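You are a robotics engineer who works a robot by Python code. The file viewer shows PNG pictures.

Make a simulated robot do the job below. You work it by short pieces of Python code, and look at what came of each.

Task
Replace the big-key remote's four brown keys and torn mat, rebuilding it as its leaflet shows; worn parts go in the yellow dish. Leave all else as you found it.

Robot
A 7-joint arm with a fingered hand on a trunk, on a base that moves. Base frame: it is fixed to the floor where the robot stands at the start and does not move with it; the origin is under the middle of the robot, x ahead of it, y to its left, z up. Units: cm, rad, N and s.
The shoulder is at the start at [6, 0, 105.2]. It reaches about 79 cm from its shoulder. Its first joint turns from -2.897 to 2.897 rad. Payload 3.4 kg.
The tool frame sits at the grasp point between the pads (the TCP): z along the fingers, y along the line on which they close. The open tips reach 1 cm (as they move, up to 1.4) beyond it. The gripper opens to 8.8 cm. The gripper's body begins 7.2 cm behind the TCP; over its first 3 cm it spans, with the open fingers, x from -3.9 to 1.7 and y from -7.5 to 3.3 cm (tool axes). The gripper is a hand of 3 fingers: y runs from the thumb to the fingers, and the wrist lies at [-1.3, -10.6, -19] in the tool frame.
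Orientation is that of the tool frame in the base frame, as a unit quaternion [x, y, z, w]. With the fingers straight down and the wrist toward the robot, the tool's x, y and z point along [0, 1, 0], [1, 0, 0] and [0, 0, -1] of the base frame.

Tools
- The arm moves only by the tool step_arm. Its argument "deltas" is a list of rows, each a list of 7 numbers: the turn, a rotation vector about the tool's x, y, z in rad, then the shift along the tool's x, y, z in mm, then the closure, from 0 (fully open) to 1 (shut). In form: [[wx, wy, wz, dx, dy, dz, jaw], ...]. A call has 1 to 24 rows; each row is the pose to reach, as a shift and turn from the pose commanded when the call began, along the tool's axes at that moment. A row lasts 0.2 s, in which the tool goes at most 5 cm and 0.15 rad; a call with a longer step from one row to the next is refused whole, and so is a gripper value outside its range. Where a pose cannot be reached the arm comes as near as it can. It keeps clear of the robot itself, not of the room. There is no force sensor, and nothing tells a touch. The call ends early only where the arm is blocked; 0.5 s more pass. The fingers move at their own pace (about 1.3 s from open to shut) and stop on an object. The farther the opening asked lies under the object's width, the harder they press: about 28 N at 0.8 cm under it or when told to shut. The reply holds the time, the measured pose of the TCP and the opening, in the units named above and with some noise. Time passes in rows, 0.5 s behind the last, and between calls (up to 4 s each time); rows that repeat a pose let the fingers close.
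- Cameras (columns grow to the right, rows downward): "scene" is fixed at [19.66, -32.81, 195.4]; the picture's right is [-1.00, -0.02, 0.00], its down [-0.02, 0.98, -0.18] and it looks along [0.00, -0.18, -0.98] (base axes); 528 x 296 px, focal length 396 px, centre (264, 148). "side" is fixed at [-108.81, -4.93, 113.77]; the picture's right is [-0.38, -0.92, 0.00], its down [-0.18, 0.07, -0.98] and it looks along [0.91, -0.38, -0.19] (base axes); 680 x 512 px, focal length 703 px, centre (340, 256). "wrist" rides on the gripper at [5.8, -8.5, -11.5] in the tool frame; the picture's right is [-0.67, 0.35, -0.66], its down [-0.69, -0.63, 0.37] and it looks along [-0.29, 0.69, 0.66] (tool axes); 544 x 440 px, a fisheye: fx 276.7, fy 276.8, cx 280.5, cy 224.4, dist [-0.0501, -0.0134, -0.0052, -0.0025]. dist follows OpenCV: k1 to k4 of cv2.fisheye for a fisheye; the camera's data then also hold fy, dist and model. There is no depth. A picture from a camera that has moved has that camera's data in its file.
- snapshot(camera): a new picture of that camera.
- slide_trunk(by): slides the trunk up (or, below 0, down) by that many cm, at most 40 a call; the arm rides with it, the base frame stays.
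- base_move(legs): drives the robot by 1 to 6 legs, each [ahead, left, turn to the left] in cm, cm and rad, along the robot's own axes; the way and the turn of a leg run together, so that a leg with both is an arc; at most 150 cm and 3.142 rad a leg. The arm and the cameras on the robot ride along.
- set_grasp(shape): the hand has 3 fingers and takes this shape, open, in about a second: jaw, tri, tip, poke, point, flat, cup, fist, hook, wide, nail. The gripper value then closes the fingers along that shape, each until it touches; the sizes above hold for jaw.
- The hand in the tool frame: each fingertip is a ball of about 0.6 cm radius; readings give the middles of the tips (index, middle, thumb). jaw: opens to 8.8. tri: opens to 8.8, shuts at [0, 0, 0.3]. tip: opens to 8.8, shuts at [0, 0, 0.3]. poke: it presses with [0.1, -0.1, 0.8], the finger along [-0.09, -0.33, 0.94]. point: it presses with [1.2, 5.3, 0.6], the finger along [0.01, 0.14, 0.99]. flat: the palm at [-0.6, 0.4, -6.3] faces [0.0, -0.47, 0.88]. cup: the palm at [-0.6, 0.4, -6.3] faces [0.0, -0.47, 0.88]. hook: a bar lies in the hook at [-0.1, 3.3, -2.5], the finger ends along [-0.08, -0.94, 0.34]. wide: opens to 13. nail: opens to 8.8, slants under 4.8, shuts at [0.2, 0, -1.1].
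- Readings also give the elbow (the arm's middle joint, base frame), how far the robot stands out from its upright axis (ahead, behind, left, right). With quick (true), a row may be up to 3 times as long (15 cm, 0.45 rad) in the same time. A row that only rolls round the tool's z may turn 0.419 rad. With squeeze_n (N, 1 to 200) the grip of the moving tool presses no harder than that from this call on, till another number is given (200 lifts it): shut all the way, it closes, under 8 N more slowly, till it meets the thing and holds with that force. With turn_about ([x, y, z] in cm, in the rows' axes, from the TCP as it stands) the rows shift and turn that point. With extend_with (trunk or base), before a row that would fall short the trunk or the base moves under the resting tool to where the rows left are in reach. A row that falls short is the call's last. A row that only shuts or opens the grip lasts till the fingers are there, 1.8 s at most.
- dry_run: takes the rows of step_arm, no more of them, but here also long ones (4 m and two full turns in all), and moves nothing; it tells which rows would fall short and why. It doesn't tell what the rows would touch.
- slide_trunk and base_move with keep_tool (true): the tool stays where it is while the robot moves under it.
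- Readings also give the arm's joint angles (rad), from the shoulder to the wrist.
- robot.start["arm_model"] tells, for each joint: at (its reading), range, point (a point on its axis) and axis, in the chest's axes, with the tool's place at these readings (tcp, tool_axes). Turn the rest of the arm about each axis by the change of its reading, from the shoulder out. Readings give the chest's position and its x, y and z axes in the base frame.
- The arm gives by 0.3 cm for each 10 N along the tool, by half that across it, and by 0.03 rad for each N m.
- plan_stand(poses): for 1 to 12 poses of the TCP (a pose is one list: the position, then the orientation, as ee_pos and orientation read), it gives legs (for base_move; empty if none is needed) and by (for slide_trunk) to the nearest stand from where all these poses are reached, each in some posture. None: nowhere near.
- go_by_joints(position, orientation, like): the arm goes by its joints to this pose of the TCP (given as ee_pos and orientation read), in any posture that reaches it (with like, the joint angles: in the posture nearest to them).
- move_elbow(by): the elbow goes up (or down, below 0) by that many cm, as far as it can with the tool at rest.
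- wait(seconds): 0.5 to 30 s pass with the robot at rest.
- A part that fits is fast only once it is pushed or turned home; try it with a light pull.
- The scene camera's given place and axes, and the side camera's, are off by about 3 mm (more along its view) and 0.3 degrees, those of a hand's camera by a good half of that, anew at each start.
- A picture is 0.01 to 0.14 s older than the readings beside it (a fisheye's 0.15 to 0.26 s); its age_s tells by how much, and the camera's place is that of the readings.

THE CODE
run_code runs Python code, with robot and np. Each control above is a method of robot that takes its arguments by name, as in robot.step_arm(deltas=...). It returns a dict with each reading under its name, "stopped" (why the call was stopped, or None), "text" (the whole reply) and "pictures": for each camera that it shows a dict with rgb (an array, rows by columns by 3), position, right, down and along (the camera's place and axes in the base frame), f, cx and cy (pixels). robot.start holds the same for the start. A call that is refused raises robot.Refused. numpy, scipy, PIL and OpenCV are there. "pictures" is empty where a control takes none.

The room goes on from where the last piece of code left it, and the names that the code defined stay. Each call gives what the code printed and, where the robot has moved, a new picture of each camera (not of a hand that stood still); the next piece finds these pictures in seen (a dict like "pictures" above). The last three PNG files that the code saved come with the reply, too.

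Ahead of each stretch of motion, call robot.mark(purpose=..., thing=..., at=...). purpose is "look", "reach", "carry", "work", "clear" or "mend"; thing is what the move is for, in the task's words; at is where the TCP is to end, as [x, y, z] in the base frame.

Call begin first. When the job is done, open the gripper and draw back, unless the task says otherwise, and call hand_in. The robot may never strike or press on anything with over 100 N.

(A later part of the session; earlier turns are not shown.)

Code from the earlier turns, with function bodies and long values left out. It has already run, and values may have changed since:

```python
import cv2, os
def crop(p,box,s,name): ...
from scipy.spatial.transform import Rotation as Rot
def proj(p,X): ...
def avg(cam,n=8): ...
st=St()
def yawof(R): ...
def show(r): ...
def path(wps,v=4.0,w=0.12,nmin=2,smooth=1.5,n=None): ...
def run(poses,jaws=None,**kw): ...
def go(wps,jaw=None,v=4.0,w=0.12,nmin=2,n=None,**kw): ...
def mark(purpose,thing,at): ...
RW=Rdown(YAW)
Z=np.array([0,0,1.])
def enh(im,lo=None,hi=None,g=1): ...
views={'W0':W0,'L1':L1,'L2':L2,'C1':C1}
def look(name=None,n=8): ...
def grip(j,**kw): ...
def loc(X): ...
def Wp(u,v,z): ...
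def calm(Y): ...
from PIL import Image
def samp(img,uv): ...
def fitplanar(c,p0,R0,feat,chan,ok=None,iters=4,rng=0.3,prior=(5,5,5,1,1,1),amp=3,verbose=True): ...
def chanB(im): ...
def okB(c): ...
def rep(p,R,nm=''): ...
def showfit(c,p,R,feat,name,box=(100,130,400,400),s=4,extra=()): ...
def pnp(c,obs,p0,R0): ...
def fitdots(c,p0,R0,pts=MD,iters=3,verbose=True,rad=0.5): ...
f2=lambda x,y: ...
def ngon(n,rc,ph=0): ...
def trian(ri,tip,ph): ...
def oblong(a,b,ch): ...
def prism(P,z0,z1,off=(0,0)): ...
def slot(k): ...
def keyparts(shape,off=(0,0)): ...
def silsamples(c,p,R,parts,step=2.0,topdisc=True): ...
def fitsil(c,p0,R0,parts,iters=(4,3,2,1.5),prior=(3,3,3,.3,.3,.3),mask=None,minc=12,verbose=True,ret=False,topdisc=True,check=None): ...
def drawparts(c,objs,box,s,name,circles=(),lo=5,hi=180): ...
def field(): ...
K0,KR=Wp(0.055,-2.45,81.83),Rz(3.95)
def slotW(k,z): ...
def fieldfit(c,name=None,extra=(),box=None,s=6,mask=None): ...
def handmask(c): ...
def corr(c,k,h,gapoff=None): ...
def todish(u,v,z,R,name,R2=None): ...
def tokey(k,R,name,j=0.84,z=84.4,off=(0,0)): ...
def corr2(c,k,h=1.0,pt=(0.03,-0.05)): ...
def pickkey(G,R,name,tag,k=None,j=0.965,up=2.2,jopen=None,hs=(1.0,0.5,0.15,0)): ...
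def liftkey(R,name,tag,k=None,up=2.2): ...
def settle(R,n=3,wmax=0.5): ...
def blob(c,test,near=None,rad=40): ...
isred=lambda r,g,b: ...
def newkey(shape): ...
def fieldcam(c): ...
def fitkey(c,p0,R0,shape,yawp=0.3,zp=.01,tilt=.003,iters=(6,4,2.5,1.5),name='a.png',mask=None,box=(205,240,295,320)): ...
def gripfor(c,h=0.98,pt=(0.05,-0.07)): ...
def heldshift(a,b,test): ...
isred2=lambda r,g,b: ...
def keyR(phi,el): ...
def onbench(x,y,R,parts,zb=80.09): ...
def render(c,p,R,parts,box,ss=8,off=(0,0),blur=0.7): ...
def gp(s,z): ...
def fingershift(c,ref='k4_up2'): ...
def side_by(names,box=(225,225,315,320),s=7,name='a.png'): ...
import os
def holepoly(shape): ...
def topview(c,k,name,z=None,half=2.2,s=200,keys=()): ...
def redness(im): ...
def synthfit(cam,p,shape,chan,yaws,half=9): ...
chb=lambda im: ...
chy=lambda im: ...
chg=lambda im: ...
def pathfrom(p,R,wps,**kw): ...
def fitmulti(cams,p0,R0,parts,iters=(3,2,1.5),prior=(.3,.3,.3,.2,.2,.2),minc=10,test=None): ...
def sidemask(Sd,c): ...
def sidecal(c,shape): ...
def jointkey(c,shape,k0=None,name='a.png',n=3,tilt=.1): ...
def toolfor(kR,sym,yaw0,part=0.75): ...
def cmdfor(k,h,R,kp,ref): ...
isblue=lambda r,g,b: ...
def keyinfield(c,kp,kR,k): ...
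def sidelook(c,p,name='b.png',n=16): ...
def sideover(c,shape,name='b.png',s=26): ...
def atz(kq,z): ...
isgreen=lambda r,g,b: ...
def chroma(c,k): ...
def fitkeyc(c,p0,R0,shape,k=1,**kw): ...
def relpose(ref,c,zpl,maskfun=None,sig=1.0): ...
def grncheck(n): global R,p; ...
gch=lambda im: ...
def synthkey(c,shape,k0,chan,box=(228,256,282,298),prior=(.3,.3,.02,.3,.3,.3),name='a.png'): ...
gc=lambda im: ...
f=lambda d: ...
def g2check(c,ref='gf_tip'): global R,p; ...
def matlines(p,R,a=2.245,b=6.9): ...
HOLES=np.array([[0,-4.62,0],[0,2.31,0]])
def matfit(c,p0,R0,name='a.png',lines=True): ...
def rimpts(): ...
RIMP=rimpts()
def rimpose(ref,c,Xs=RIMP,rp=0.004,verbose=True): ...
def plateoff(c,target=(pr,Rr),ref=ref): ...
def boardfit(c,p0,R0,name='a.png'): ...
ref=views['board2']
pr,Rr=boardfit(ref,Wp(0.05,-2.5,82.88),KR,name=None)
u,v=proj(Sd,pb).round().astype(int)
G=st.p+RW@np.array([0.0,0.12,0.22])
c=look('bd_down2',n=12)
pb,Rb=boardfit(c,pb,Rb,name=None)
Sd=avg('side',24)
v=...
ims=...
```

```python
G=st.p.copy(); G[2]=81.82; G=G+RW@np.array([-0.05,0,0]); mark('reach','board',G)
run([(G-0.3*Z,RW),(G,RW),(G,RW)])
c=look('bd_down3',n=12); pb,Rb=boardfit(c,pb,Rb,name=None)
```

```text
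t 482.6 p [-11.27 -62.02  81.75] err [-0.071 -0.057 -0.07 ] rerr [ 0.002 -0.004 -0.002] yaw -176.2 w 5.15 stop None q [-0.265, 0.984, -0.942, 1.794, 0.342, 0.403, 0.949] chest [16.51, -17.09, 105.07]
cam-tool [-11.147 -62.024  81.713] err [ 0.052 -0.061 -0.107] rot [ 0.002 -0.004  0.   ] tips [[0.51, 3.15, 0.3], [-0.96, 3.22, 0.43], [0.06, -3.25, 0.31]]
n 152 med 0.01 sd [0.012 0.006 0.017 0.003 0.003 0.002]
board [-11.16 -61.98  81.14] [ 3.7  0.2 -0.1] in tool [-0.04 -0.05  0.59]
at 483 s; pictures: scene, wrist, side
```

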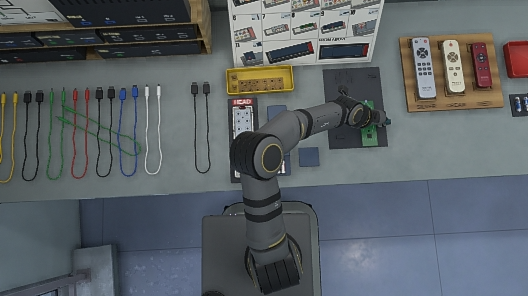

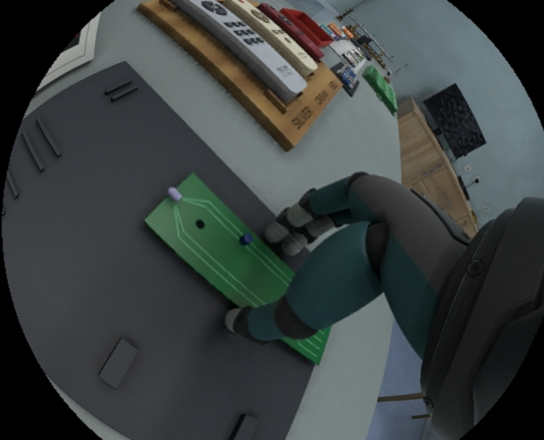

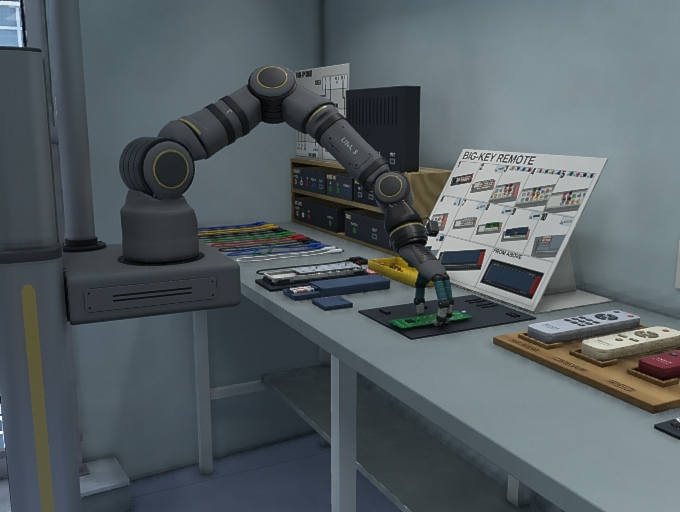

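```python
print(st.p, st.jaw, yawof(st.R))
c=look('bd_down4',12)
pb,Rb=boardfit(c,pb,Rb,'a.png')
from PIL import Image
Image.fromarray(np.clip(c['rgbf'],0,255).astype(np.uint8)).resize((1088,880)).save('b.png')
print(pr, Rot.from_matrix(Rr).as_euler('ZXY',degrees=True), loc(pr), HOLES)
print(ref is views['board2'])
```

```text
[-11.199 -61.963  81.82 ] 0.42 -176.30000000000004
cam-tool [-11.147 -62.024  81.713] err [ 0.052 -0.061 -0.107] rot [ 0.002 -0.004  0.   ] tips [[0.51, 3.15, 0.3], [-0.96, 3.22, 0.43], [0.06, -3.25, 0.31]]
n 152 med 0.01 sd [0.012 0.006 0.017 0.003 0.003 0.002]
board [-11.16 -61.98  81.14] [ 3.7  0.2 -0.1] in tool [-0.04 -0.05  0.59]
[ 25.673 -58.211  82.794] [ 3.838 -0.078 -0.038] [ 0.027 -2.51  82.794] [[ 0.   -4.62  0.  ]
 [ 0.    2.31  0.  ]]
True
at 483 s; pictures: a.png, b.png
```

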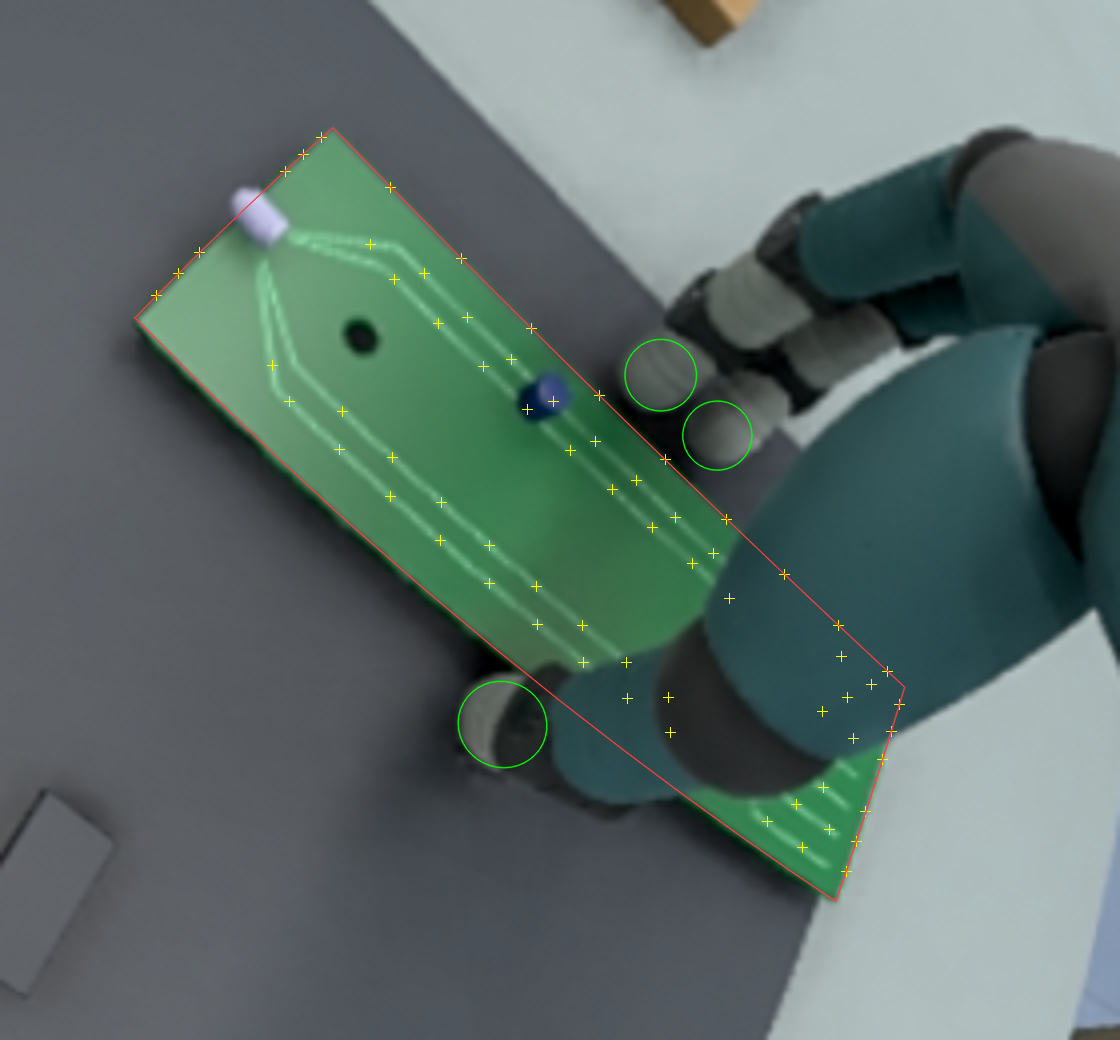

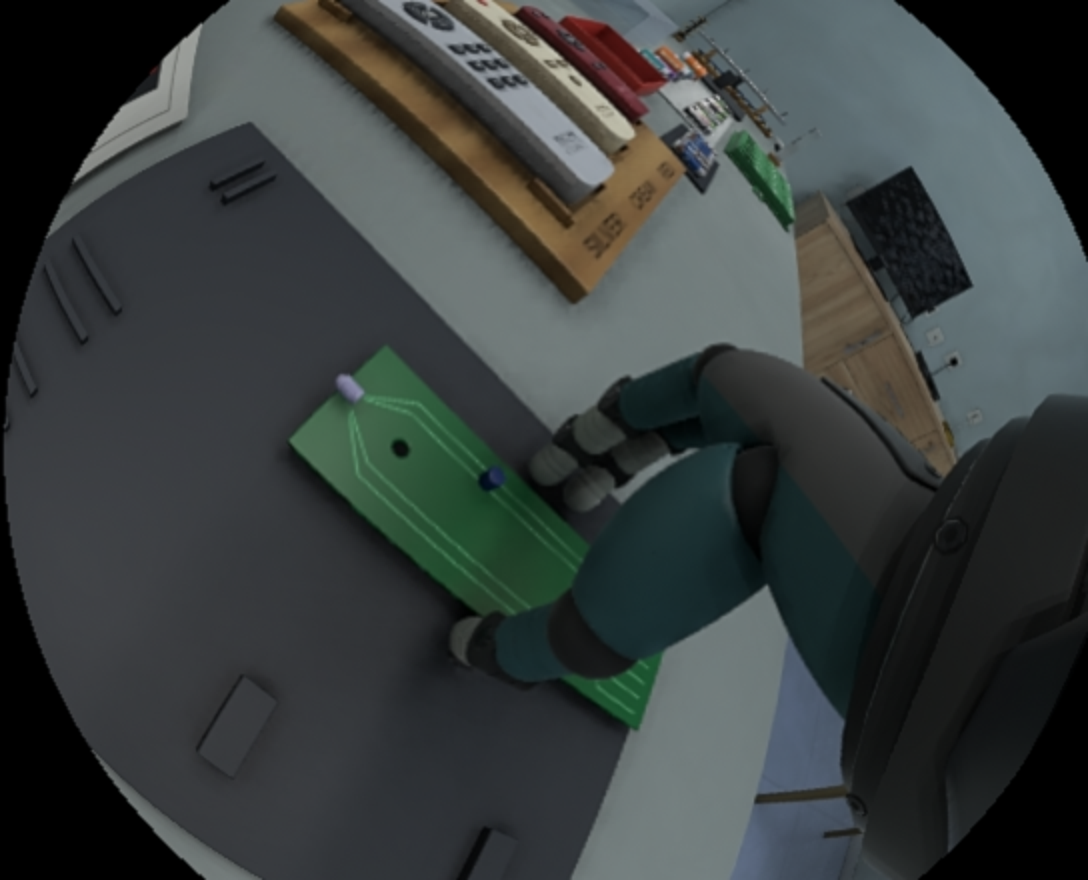

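```python
mark('reach','circuit board',st.p)
r=grip(1.0,squeeze_n=6)
c=look('bd_grip',12)
pb,Rb=boardfit(c,pb,Rb,'a.png')
```

```text
t 483.9 p [-11.24 -62.07  81.85] err [-0.041 -0.107  0.03 ] rerr [ 0.003 -0.003 -0.002] yaw -176.2 w 3.56 stop None q [-0.265, 0.983, -0.944, 1.794, 0.342, 0.405, 0.949] chest [16.53, -17.07, 105.08]
cam-tool [-11.42  -62.068  81.79 ] err [-0.221 -0.105 -0.03 ] rot [ 0.002 -0.002 -0.001] tips [[0.47, 2.2, 0.27], [-0.87, 2.29, 0.32], [-0.05, -2.36, 0.13]]
n 153 med 0.01 sd [0.011 0.005 0.017 0.003 0.003 0.002]
board [-11.02 -61.97  81.15] [ 4.   0.1 -0.1] in tool [-0.07 -0.31  0.67]
at 484 s; pictures: scene, wrist, side, a.png
```

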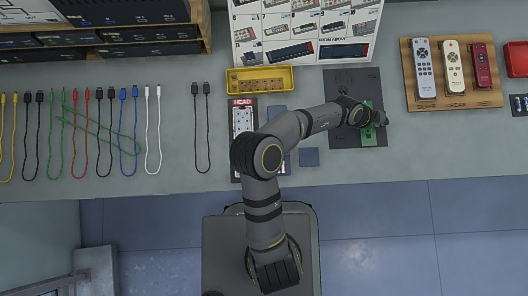

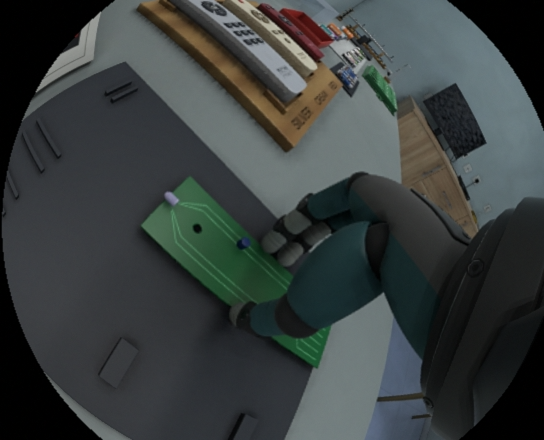

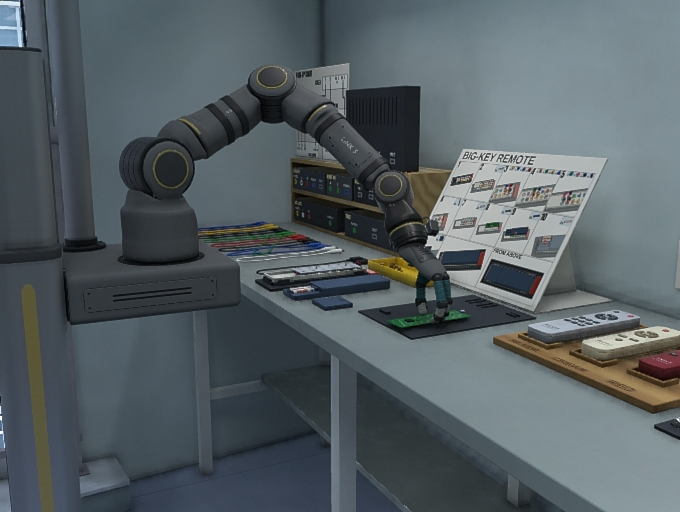

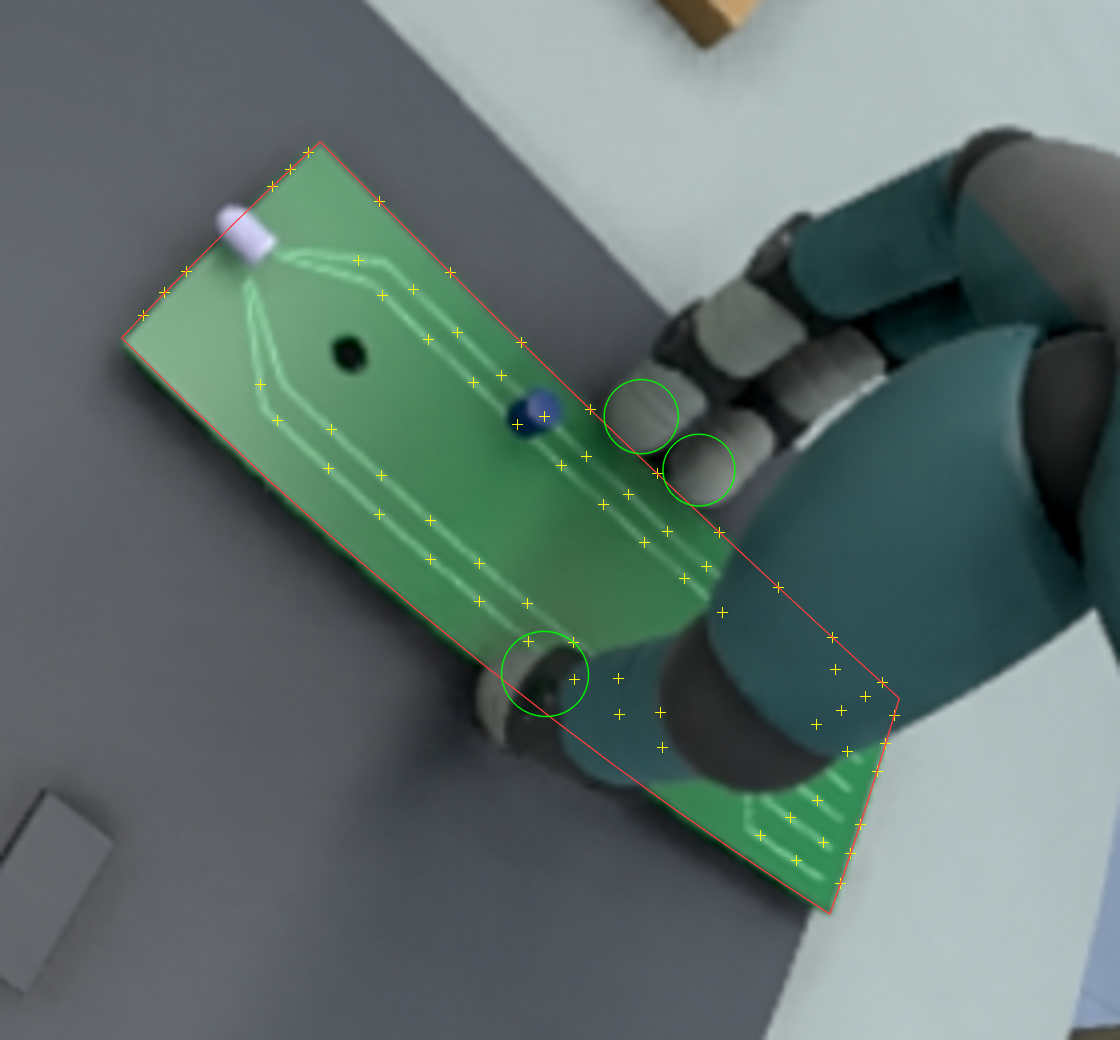

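```python
c=look('bd_grip2',8)
pb,Rb=boardfit(c,pb,Rb,None)
mark('carry','circuit board',Wp(0.03,-2.51,83.6))
r=go([(st.p+np.array([0,0,1.4]),None)],v=0.6,squeeze_n=6)
c=look('bd_up',12)
X=calm(c); tp,tR=X['tool']; pl=views['bd_grip2']['pl']
pb,Rb=boardfit(c,tp+tR@pl[0],tR@pl[1],'a.png')
print(Rot.from_matrix(RW.T@(RW@c['pl'][1])).as_euler('ZXY',degrees=True))
```

```text
cam-tool [-11.42  -62.068  81.79 ] err [-0.221 -0.105 -0.03 ] rot [ 0.002 -0.002 -0.001] tips [[0.47, 2.2, 0.27], [-0.87, 2.29, 0.32], [-0.05, -2.36, 0.13]]
n 154 med 0.01 sd [0.012 0.005 0.017 0.003 0.003 0.002]
board [-11.02 -61.97  81.15] [ 4.1 -0.  -0.1] in tool [-0.08 -0.31  0.67]
t 485.3 p [-11.31 -62.07  83.12] err [-0.111 -0.107 -0.1  ] rerr [ 0.002 -0.004 -0.002] yaw -176.2 w 3.25 stop None q [-0.281, 0.955, -0.967, 1.799, 0.33, 0.428, 0.942] chest [16.52, -17.09, 105.07]
cam-tool [-11.199 -62.053  83.079] err [ 0.    -0.09  -0.141] rot [ 0.002 -0.003 -0.001] tips [[0.52, 1.87, 0.34], [-1.0, 2.13, 0.33], [-0.05, -2.36, 0.13]]
n 149 med 0.01 sd [0.012 0.005 0.018 0.003 0.003 0.002]
board [-10.95 -61.94  82.31] [ 4.9 -0.4 -0.3] in tool [-0.1  -0.31  0.79]
[ 88.855   0.572 179.759]
at 485 s; pictures: scene, wrist, side, a.png
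```

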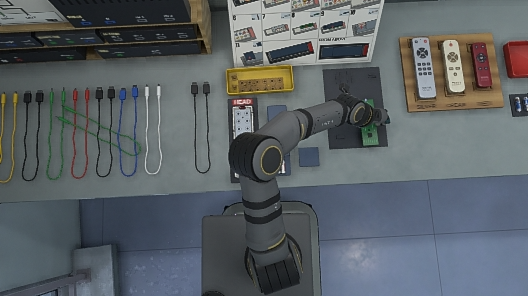

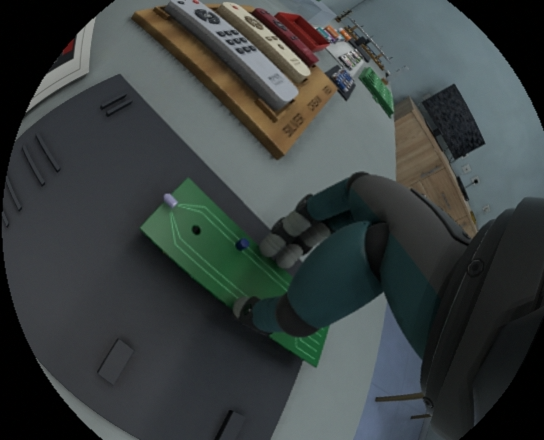

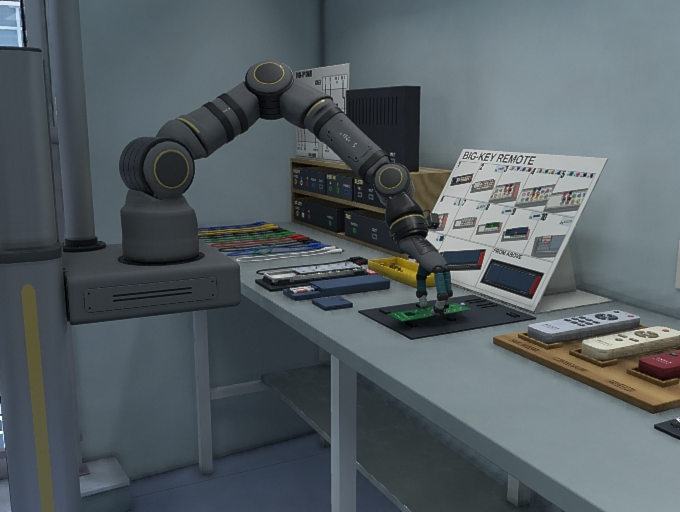

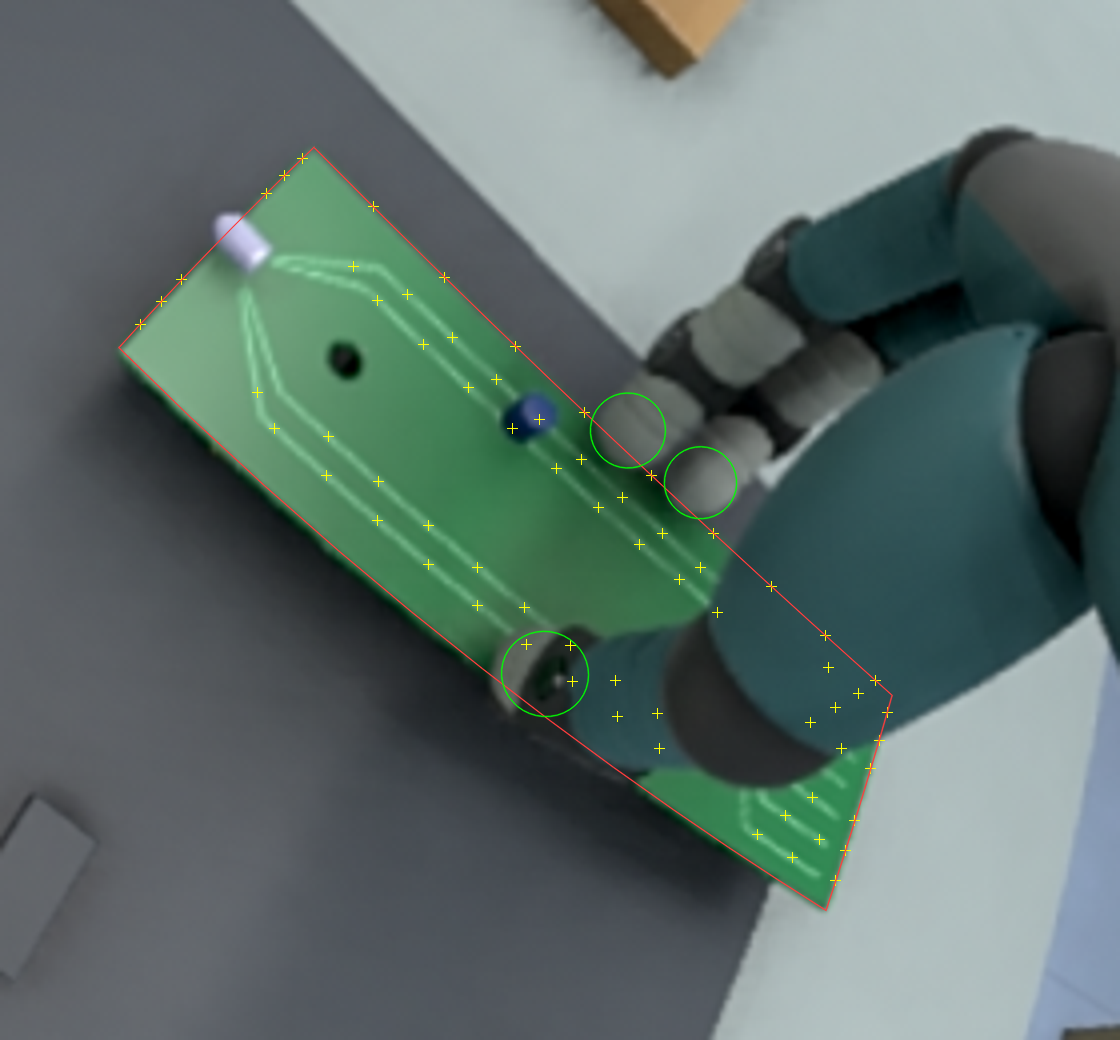

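```python
r=robot.wait(seconds=1.5); show(r)
c=look('bd_up2',12)
pb,Rb=boardfit(c,pb,Rb,'a.png')
```

```text
t 486.8 p [-11.3  -62.07  83.11] err [-0.101 -0.107 -0.11 ] rerr [ 0.002 -0.004 -0.002] yaw -176.2 w 3.25 stop None q [-0.281, 0.953, -0.967, 1.799, 0.33, 0.428, 0.942] chest [16.52, -17.09, 105.07]
cam-tool [-11.197 -62.041  83.069] err [ 0.002 -0.078 -0.151] rot [ 0.002 -0.003 -0.001] tips [[0.52, 1.87, 0.34], [-1.0, 2.13, 0.33], [-0.05, -2.36, 0.13]]
n 149 med 0.008 sd [0.011 0.005 0.017 0.003 0.003 0.002]
board [-10.95 -61.94  82.3 ] [ 4.9 -0.4 -0.3] in tool [-0.1  -0.31  0.79]
at 487 s; pictures: scene, wrist, side, a.png
```

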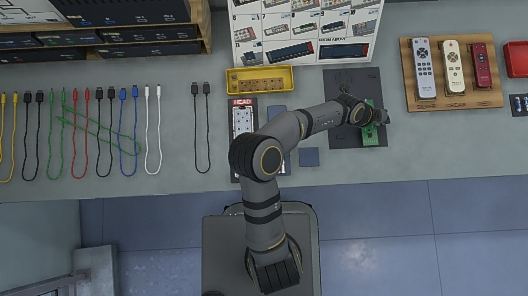

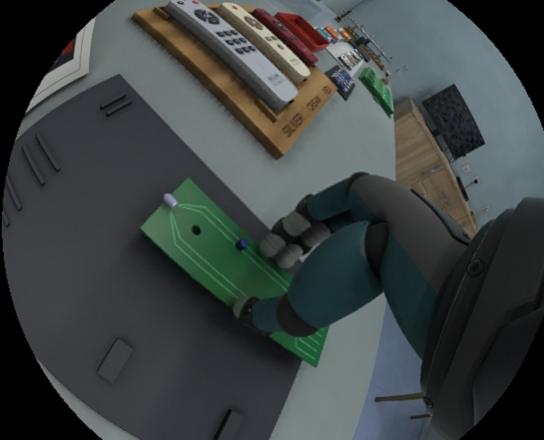

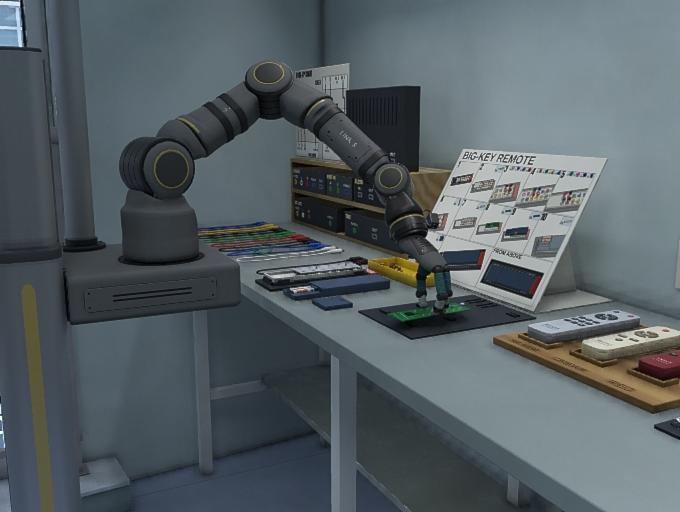

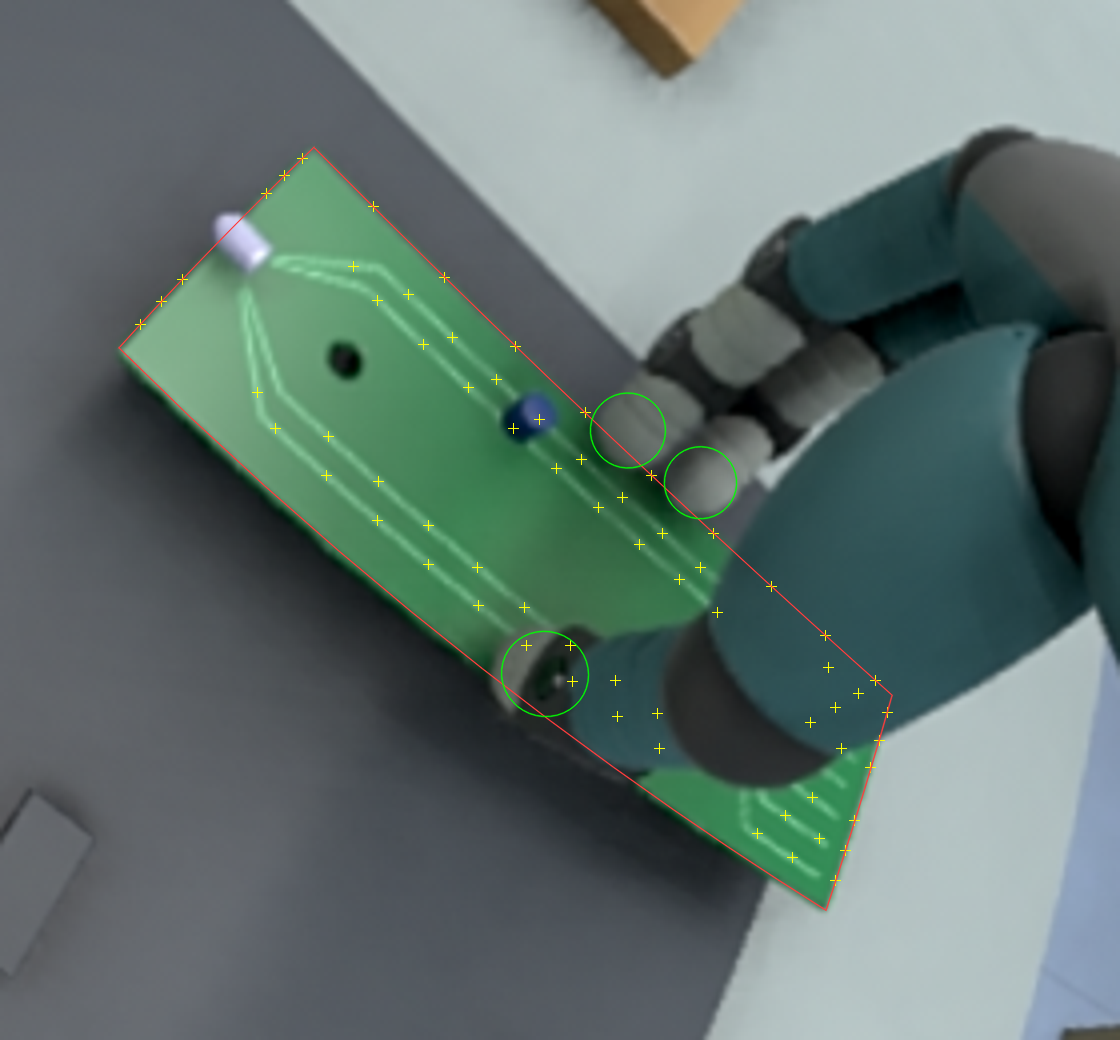

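```python
plp,plR=c['pl']
Rt=Rr@plR.T
print('tool rot vs RW',Rot.from_matrix(RW.T@Rt).as_rotvec())
pt=pr+np.array([0,0,1.25])-Rt@plp+np.array([0.10,0.08,0.1])
print(pt,loc(pt))
mark('carry','circuit board',pt-np.array([0,0,1.1]))
p0=st.p.copy()
wps=[(p0+(pt-p0)*0.12+np.array([0,0,1.3]),None),(np.r_[(p0+(pt-p0)*0.5)[:2],85.3],None),(np.r_[(p0+(pt-p0)*0.88)[:2],85.4],Rt),(pt,Rt)]
ps=path(wps,v=2.0); print(len(ps))
r=run(ps,squeeze_n=6)
c=look('bd_over',12)
X=calm(c); tp,tR=X['tool']
pb,Rb=boardfit(c,tp+tR@plp,tR@plR,'a.png')
off=plateoff(c,target=(pr,Rr),ref=views['board2'])
```

```text
tool rot vs RW [-0.003 -0.009  0.018]
[ 25.472 -58.25   84.939] [-0.176 -2.536 84.939]
21
t 492.2 p [ 25.28 -58.23  84.87] err [-0.192  0.02  -0.069] rerr [ 0.001 -0.005 -0.001] yaw -177.2 w 3.25 stop None q [-1.419, 1.026, -1.183, 1.916, 0.377, 1.025, 1.676] chest [16.59, -17.08, 105.13]
cam-tool [ 25.322 -58.346  84.866] err [-0.15  -0.097 -0.073] rot [ 0.002 -0.004 -0.001] tips [[0.52, 1.87, 0.34], [-1.0, 2.13, 0.33], [-0.05, -2.36, 0.13]]
n 147 med 0.01 sd [0.013 0.006 0.019 0.004 0.003 0.002]
board [ 25.58 -58.16  84.02] [4.  0.6 0.3] in tool [-0.1  -0.28  0.85]
rim shift [ 0.11  0.   -0.2 ] rot [ 0.004  0.    -0.003] rms 16.7
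hole offsets (u,v,z): head [0.01 0.05 0.95] tail [0.01 0.05 1.06] ZXY [-0.   0.9  0.3]
at 492 s; pictures: scene, wrist, side, a.png
```

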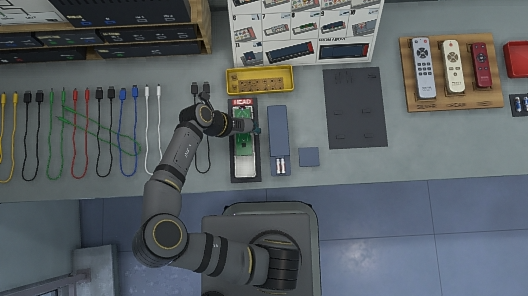

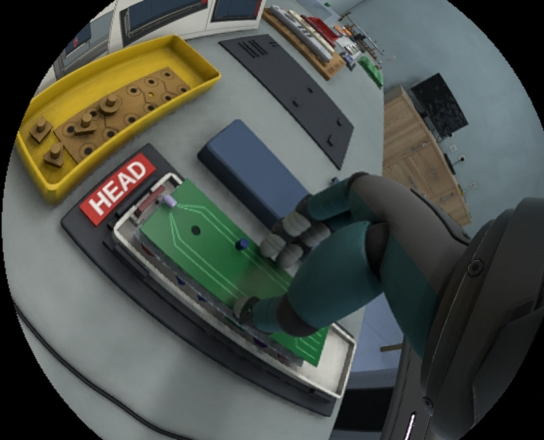

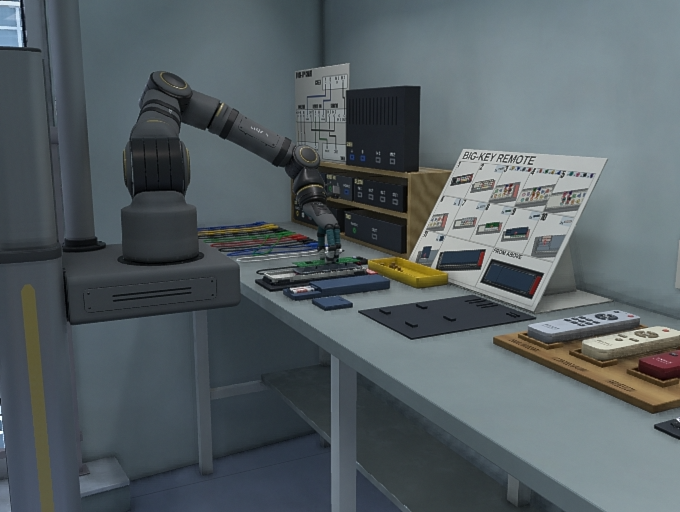

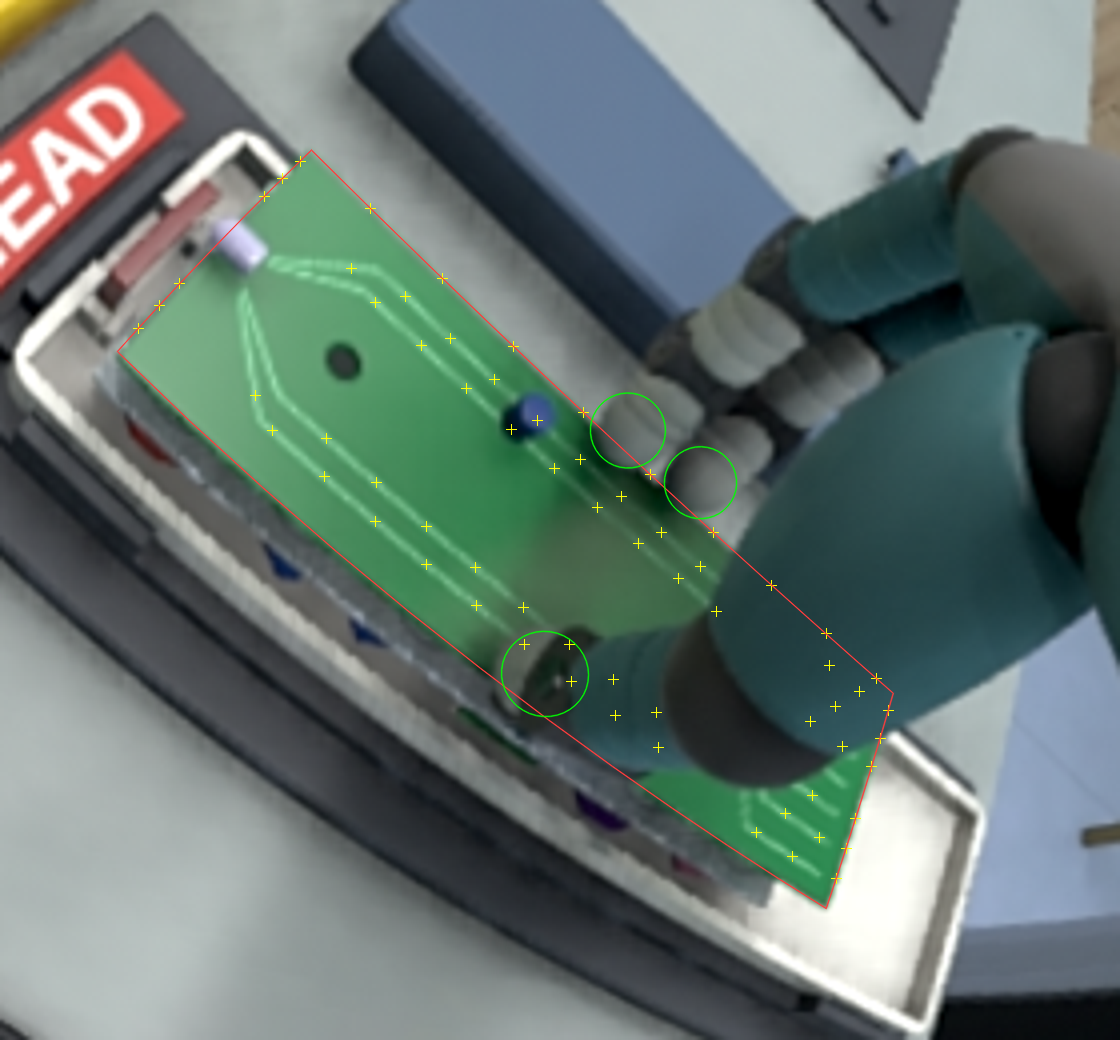

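```python
L=np.array([loc(x) for x in RIMP]); print(L.shape, L.min(0), L.max(0))
B=calm(c); uv=proj(B,RIMP)
poly=np.array([proj(B,np.array([pb+Rb@np.array([a,b,0])]))[0] for a,b in [(-2.5,-7.1),(-2.5,-3),(-2.5,0),(-2.5,3),(-2.5,7.1),(0,7.1),(2.5,7.1),(2.5,3),(2.5,0),(2.5,-3),(2.5,-7.1),(0,-7.1)]],np.float32)
vis=np.array([cv2.pointPolygonTest(poly,(float(a),float(b)),True)<-2 for a,b in uv])
print(vis.mean())
for nm in ['board2','board_gripped','nm_open','keys_done']:
    try:
        tp,tR=rimpose(views[nm],c,RIMP[vis]); p=tp+tR@c['pl'][0]; R=tR@c['pl'][1]
        print(nm,[((p+R@h-(pr+Rr@h))@KR).round(2) for h in HOLES])
    except Exception as e: print(nm,e)
im=enh(c['rgbf'],5,200,0.8).copy()
im=cv2.resize(np.ascontiguousarray(im),None,fx=2,fy=2)
for (a,b),v_ in list(zip(uv,vis))[::7]: cv2.circle(im,(int(a*2+.5),int(b*2+.5)),1,(255,0,0) if v_ else (0,0,255),-1)
Image.fromarray(im.astype(np.uint8)).save('a.png')
```

```text
(2893, 3) [ -3.05 -10.63  82.3 ] [ 3.05 10.5  82.3 ]
0.9923954372623575
rim shift [ 0.11  0.   -0.2 ] rot [ 0.004  0.    -0.003] rms 16.8
board2 [array([0.01, 0.05, 0.95]), array([0.01, 0.05, 1.06])]
rim shift [ 0.1   0.08 -0.06] rot [ 0.002 -0.003 -0.001] rms 15.4
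board_gripped [array([0.02, 0.13, 1.1 ]), array([0.01, 0.13, 1.19])]
rim shift [ 0.06  0.02 -0.06] rot [ 0.005 -0.    -0.003] rms 17.2
nm_open [array([-0.03,  0.07,  1.09]), array([-0.03,  0.07,  1.2 ])]
rim shift [-0.04 -0.09  0.03] rot [ 0.022 -0.012 -0.004] rms 50.6
keys_done [array([-0.13, -0.02,  1.1 ]), array([-0.12, -0.02,  1.33])]
at 492 s; pictures: a.png
```

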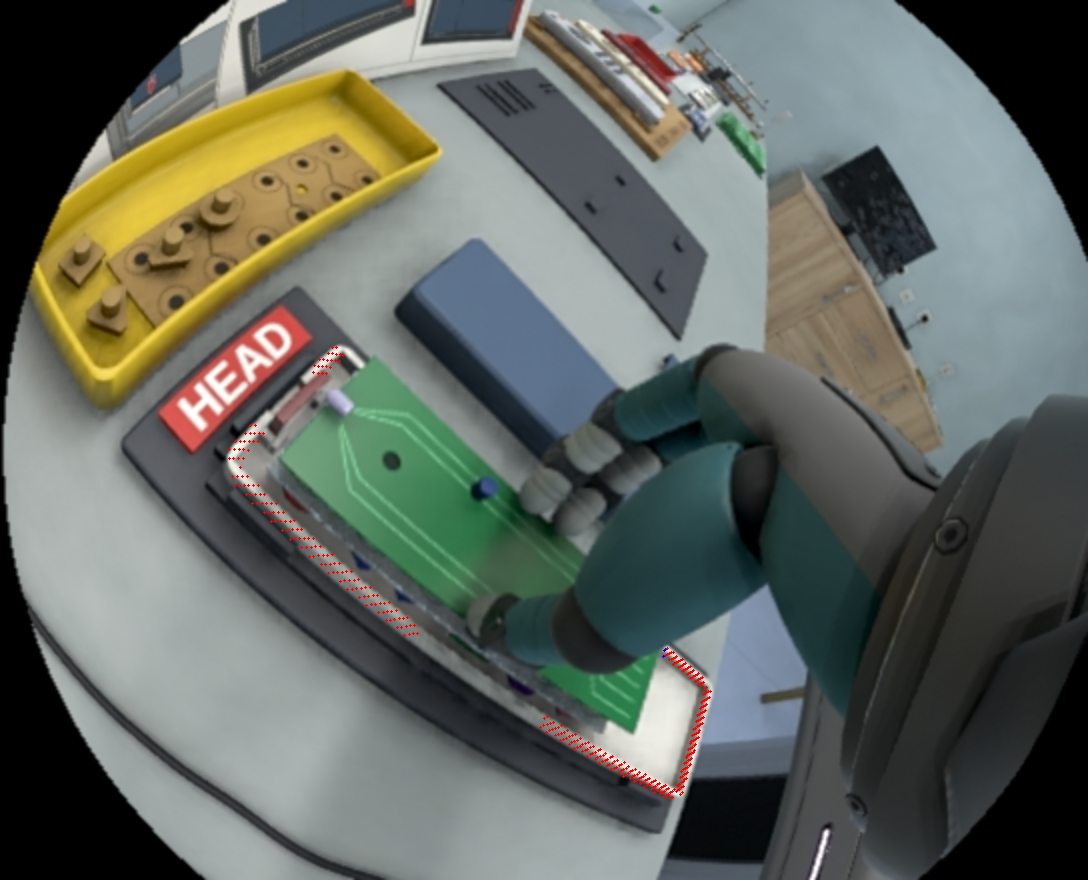

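```python
r=go([(st.p+KR@np.array([0,-0.04,-0.5]),None)],v=0.3,squeeze_n=6)
c=look('bd_over2',12)
X=calm(c); tp,tR=X['tool']; pl=views['bd_over']['pl']
pb,Rb=boardfit(c,tp+tR@pl[0],tR@pl[1],'a.png')
off=plateoff(c,target=(pr,Rr),ref=views['board2'])
```

```text
t 493.3 p [ 25.38 -58.37  84.36] err [-0.095 -0.081 -0.079] rerr [ 0.001 -0.005 -0.001] yaw -177.2 w 3.25 stop None q [-1.41, 1.037, -1.169, 1.911, 0.384, 1.018, 1.681] chest [16.59, -17.08, 105.13]
cam-tool [ 25.339 -58.376  84.26 ] err [-0.136 -0.086 -0.178] rot [ 0.002 -0.003  0.   ] tips [[0.52, 1.87, 0.34], [-1.0, 2.13, 0.33], [-0.05, -2.36, 0.13]]
n 146 med 0.01 sd [0.013 0.006 0.02  0.004 0.003 0.002]
board [ 25.64 -58.25  83.46] [4.  0.5 0.3] in tool [-0.1  -0.28  0.85]
rim shift [ 0.04 -0.03 -0.07] rot [ 0.003 -0.    -0.001] rms 13.8
hole offsets (u,v,z): head [ 0.01 -0.07  0.53] tail [ 0.   -0.07  0.63] ZXY [0.1 0.8 0.3]
at 493 s; pictures: scene, wrist, side, a.png
```

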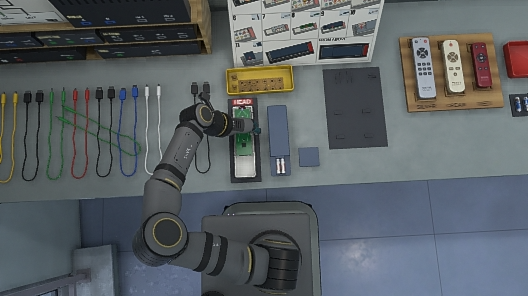

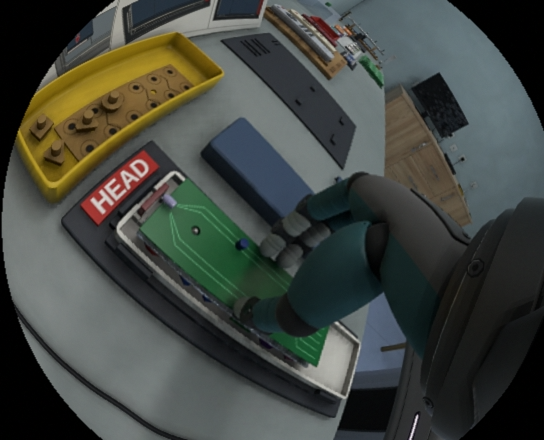

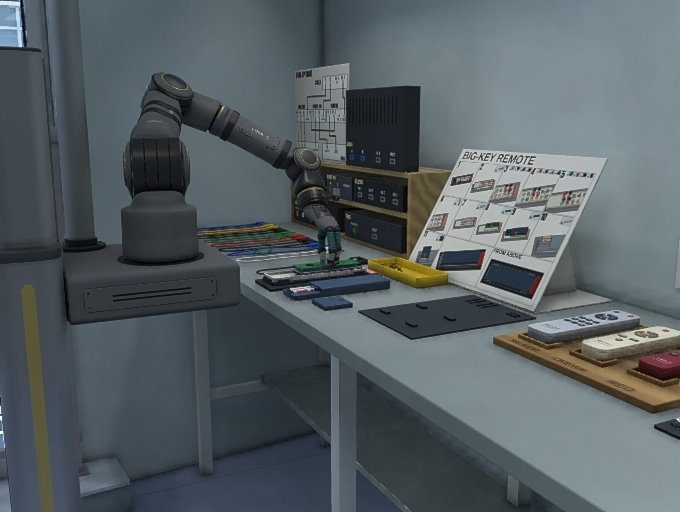

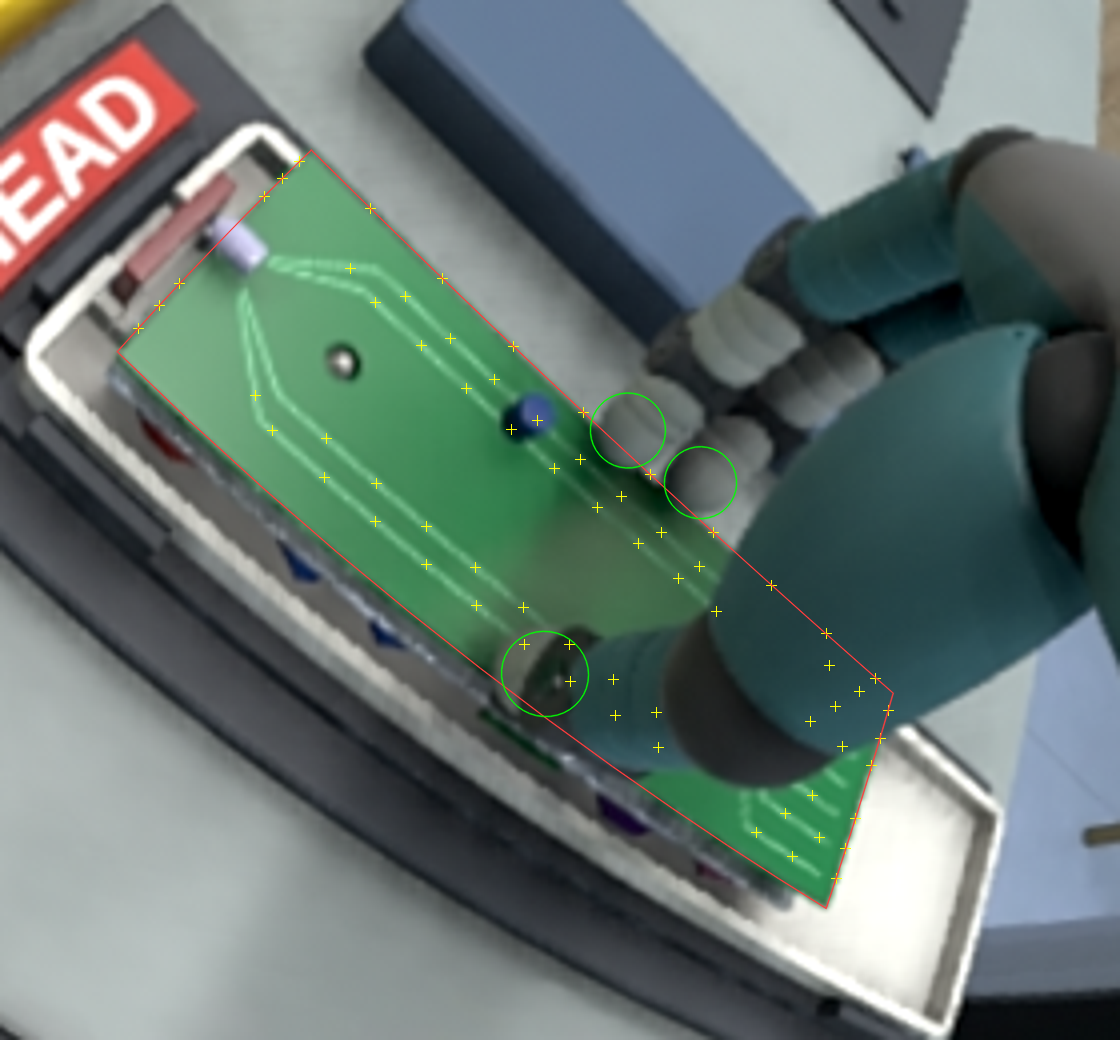

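```python
r=go([(st.p+KR@np.array([0,0.02,-0.52]),None)],v=0.25,squeeze_n=6)
c=look('bd_in',12)
X=calm(c); tp,tR=X['tool']; pl=views['bd_over2']['pl']
pb,Rb=boardfit(c,tp+tR@pl[0],tR@pl[1],'a.png')
off=plateoff(c,target=(pr,Rr),ref=views['board2'])
```

```text
t 494.5 p [ 25.35 -58.29  83.93] err [-0.123 -0.021  0.011] rerr [ 0.004 -0.005 -0.001] yaw -177.2 w 3.25 stop None q [-1.407, 1.044, -1.159, 1.911, 0.391, 1.007, 1.682] chest [16.59, -17.08, 105.13]
cam-tool [ 25.338 -58.203  83.88 ] err [-0.135  0.067 -0.039] rot [ 0.001 -0.004 -0.001] tips [[0.52, 1.87, 0.34], [-1.0, 2.13, 0.33], [-0.05, -2.36, 0.13]]
n 148 med 0.01 sd [0.014 0.006 0.021 0.004 0.004 0.002]
board [ 25.64 -58.12  83.08] [4.2 0.3 0.1] in tool [-0.1  -0.3   0.83]
rim shift [ 0.04 -0.14 -0.02] rot [ 0.    -0.003 -0.002] rms 9.4
hole offsets (u,v,z): head [ 0.03 -0.05  0.23] tail [-0.01 -0.05  0.28] ZXY [ 0.3  0.4 -0. ]
at 494 s; pictures: scene, wrist, side, a.png
```

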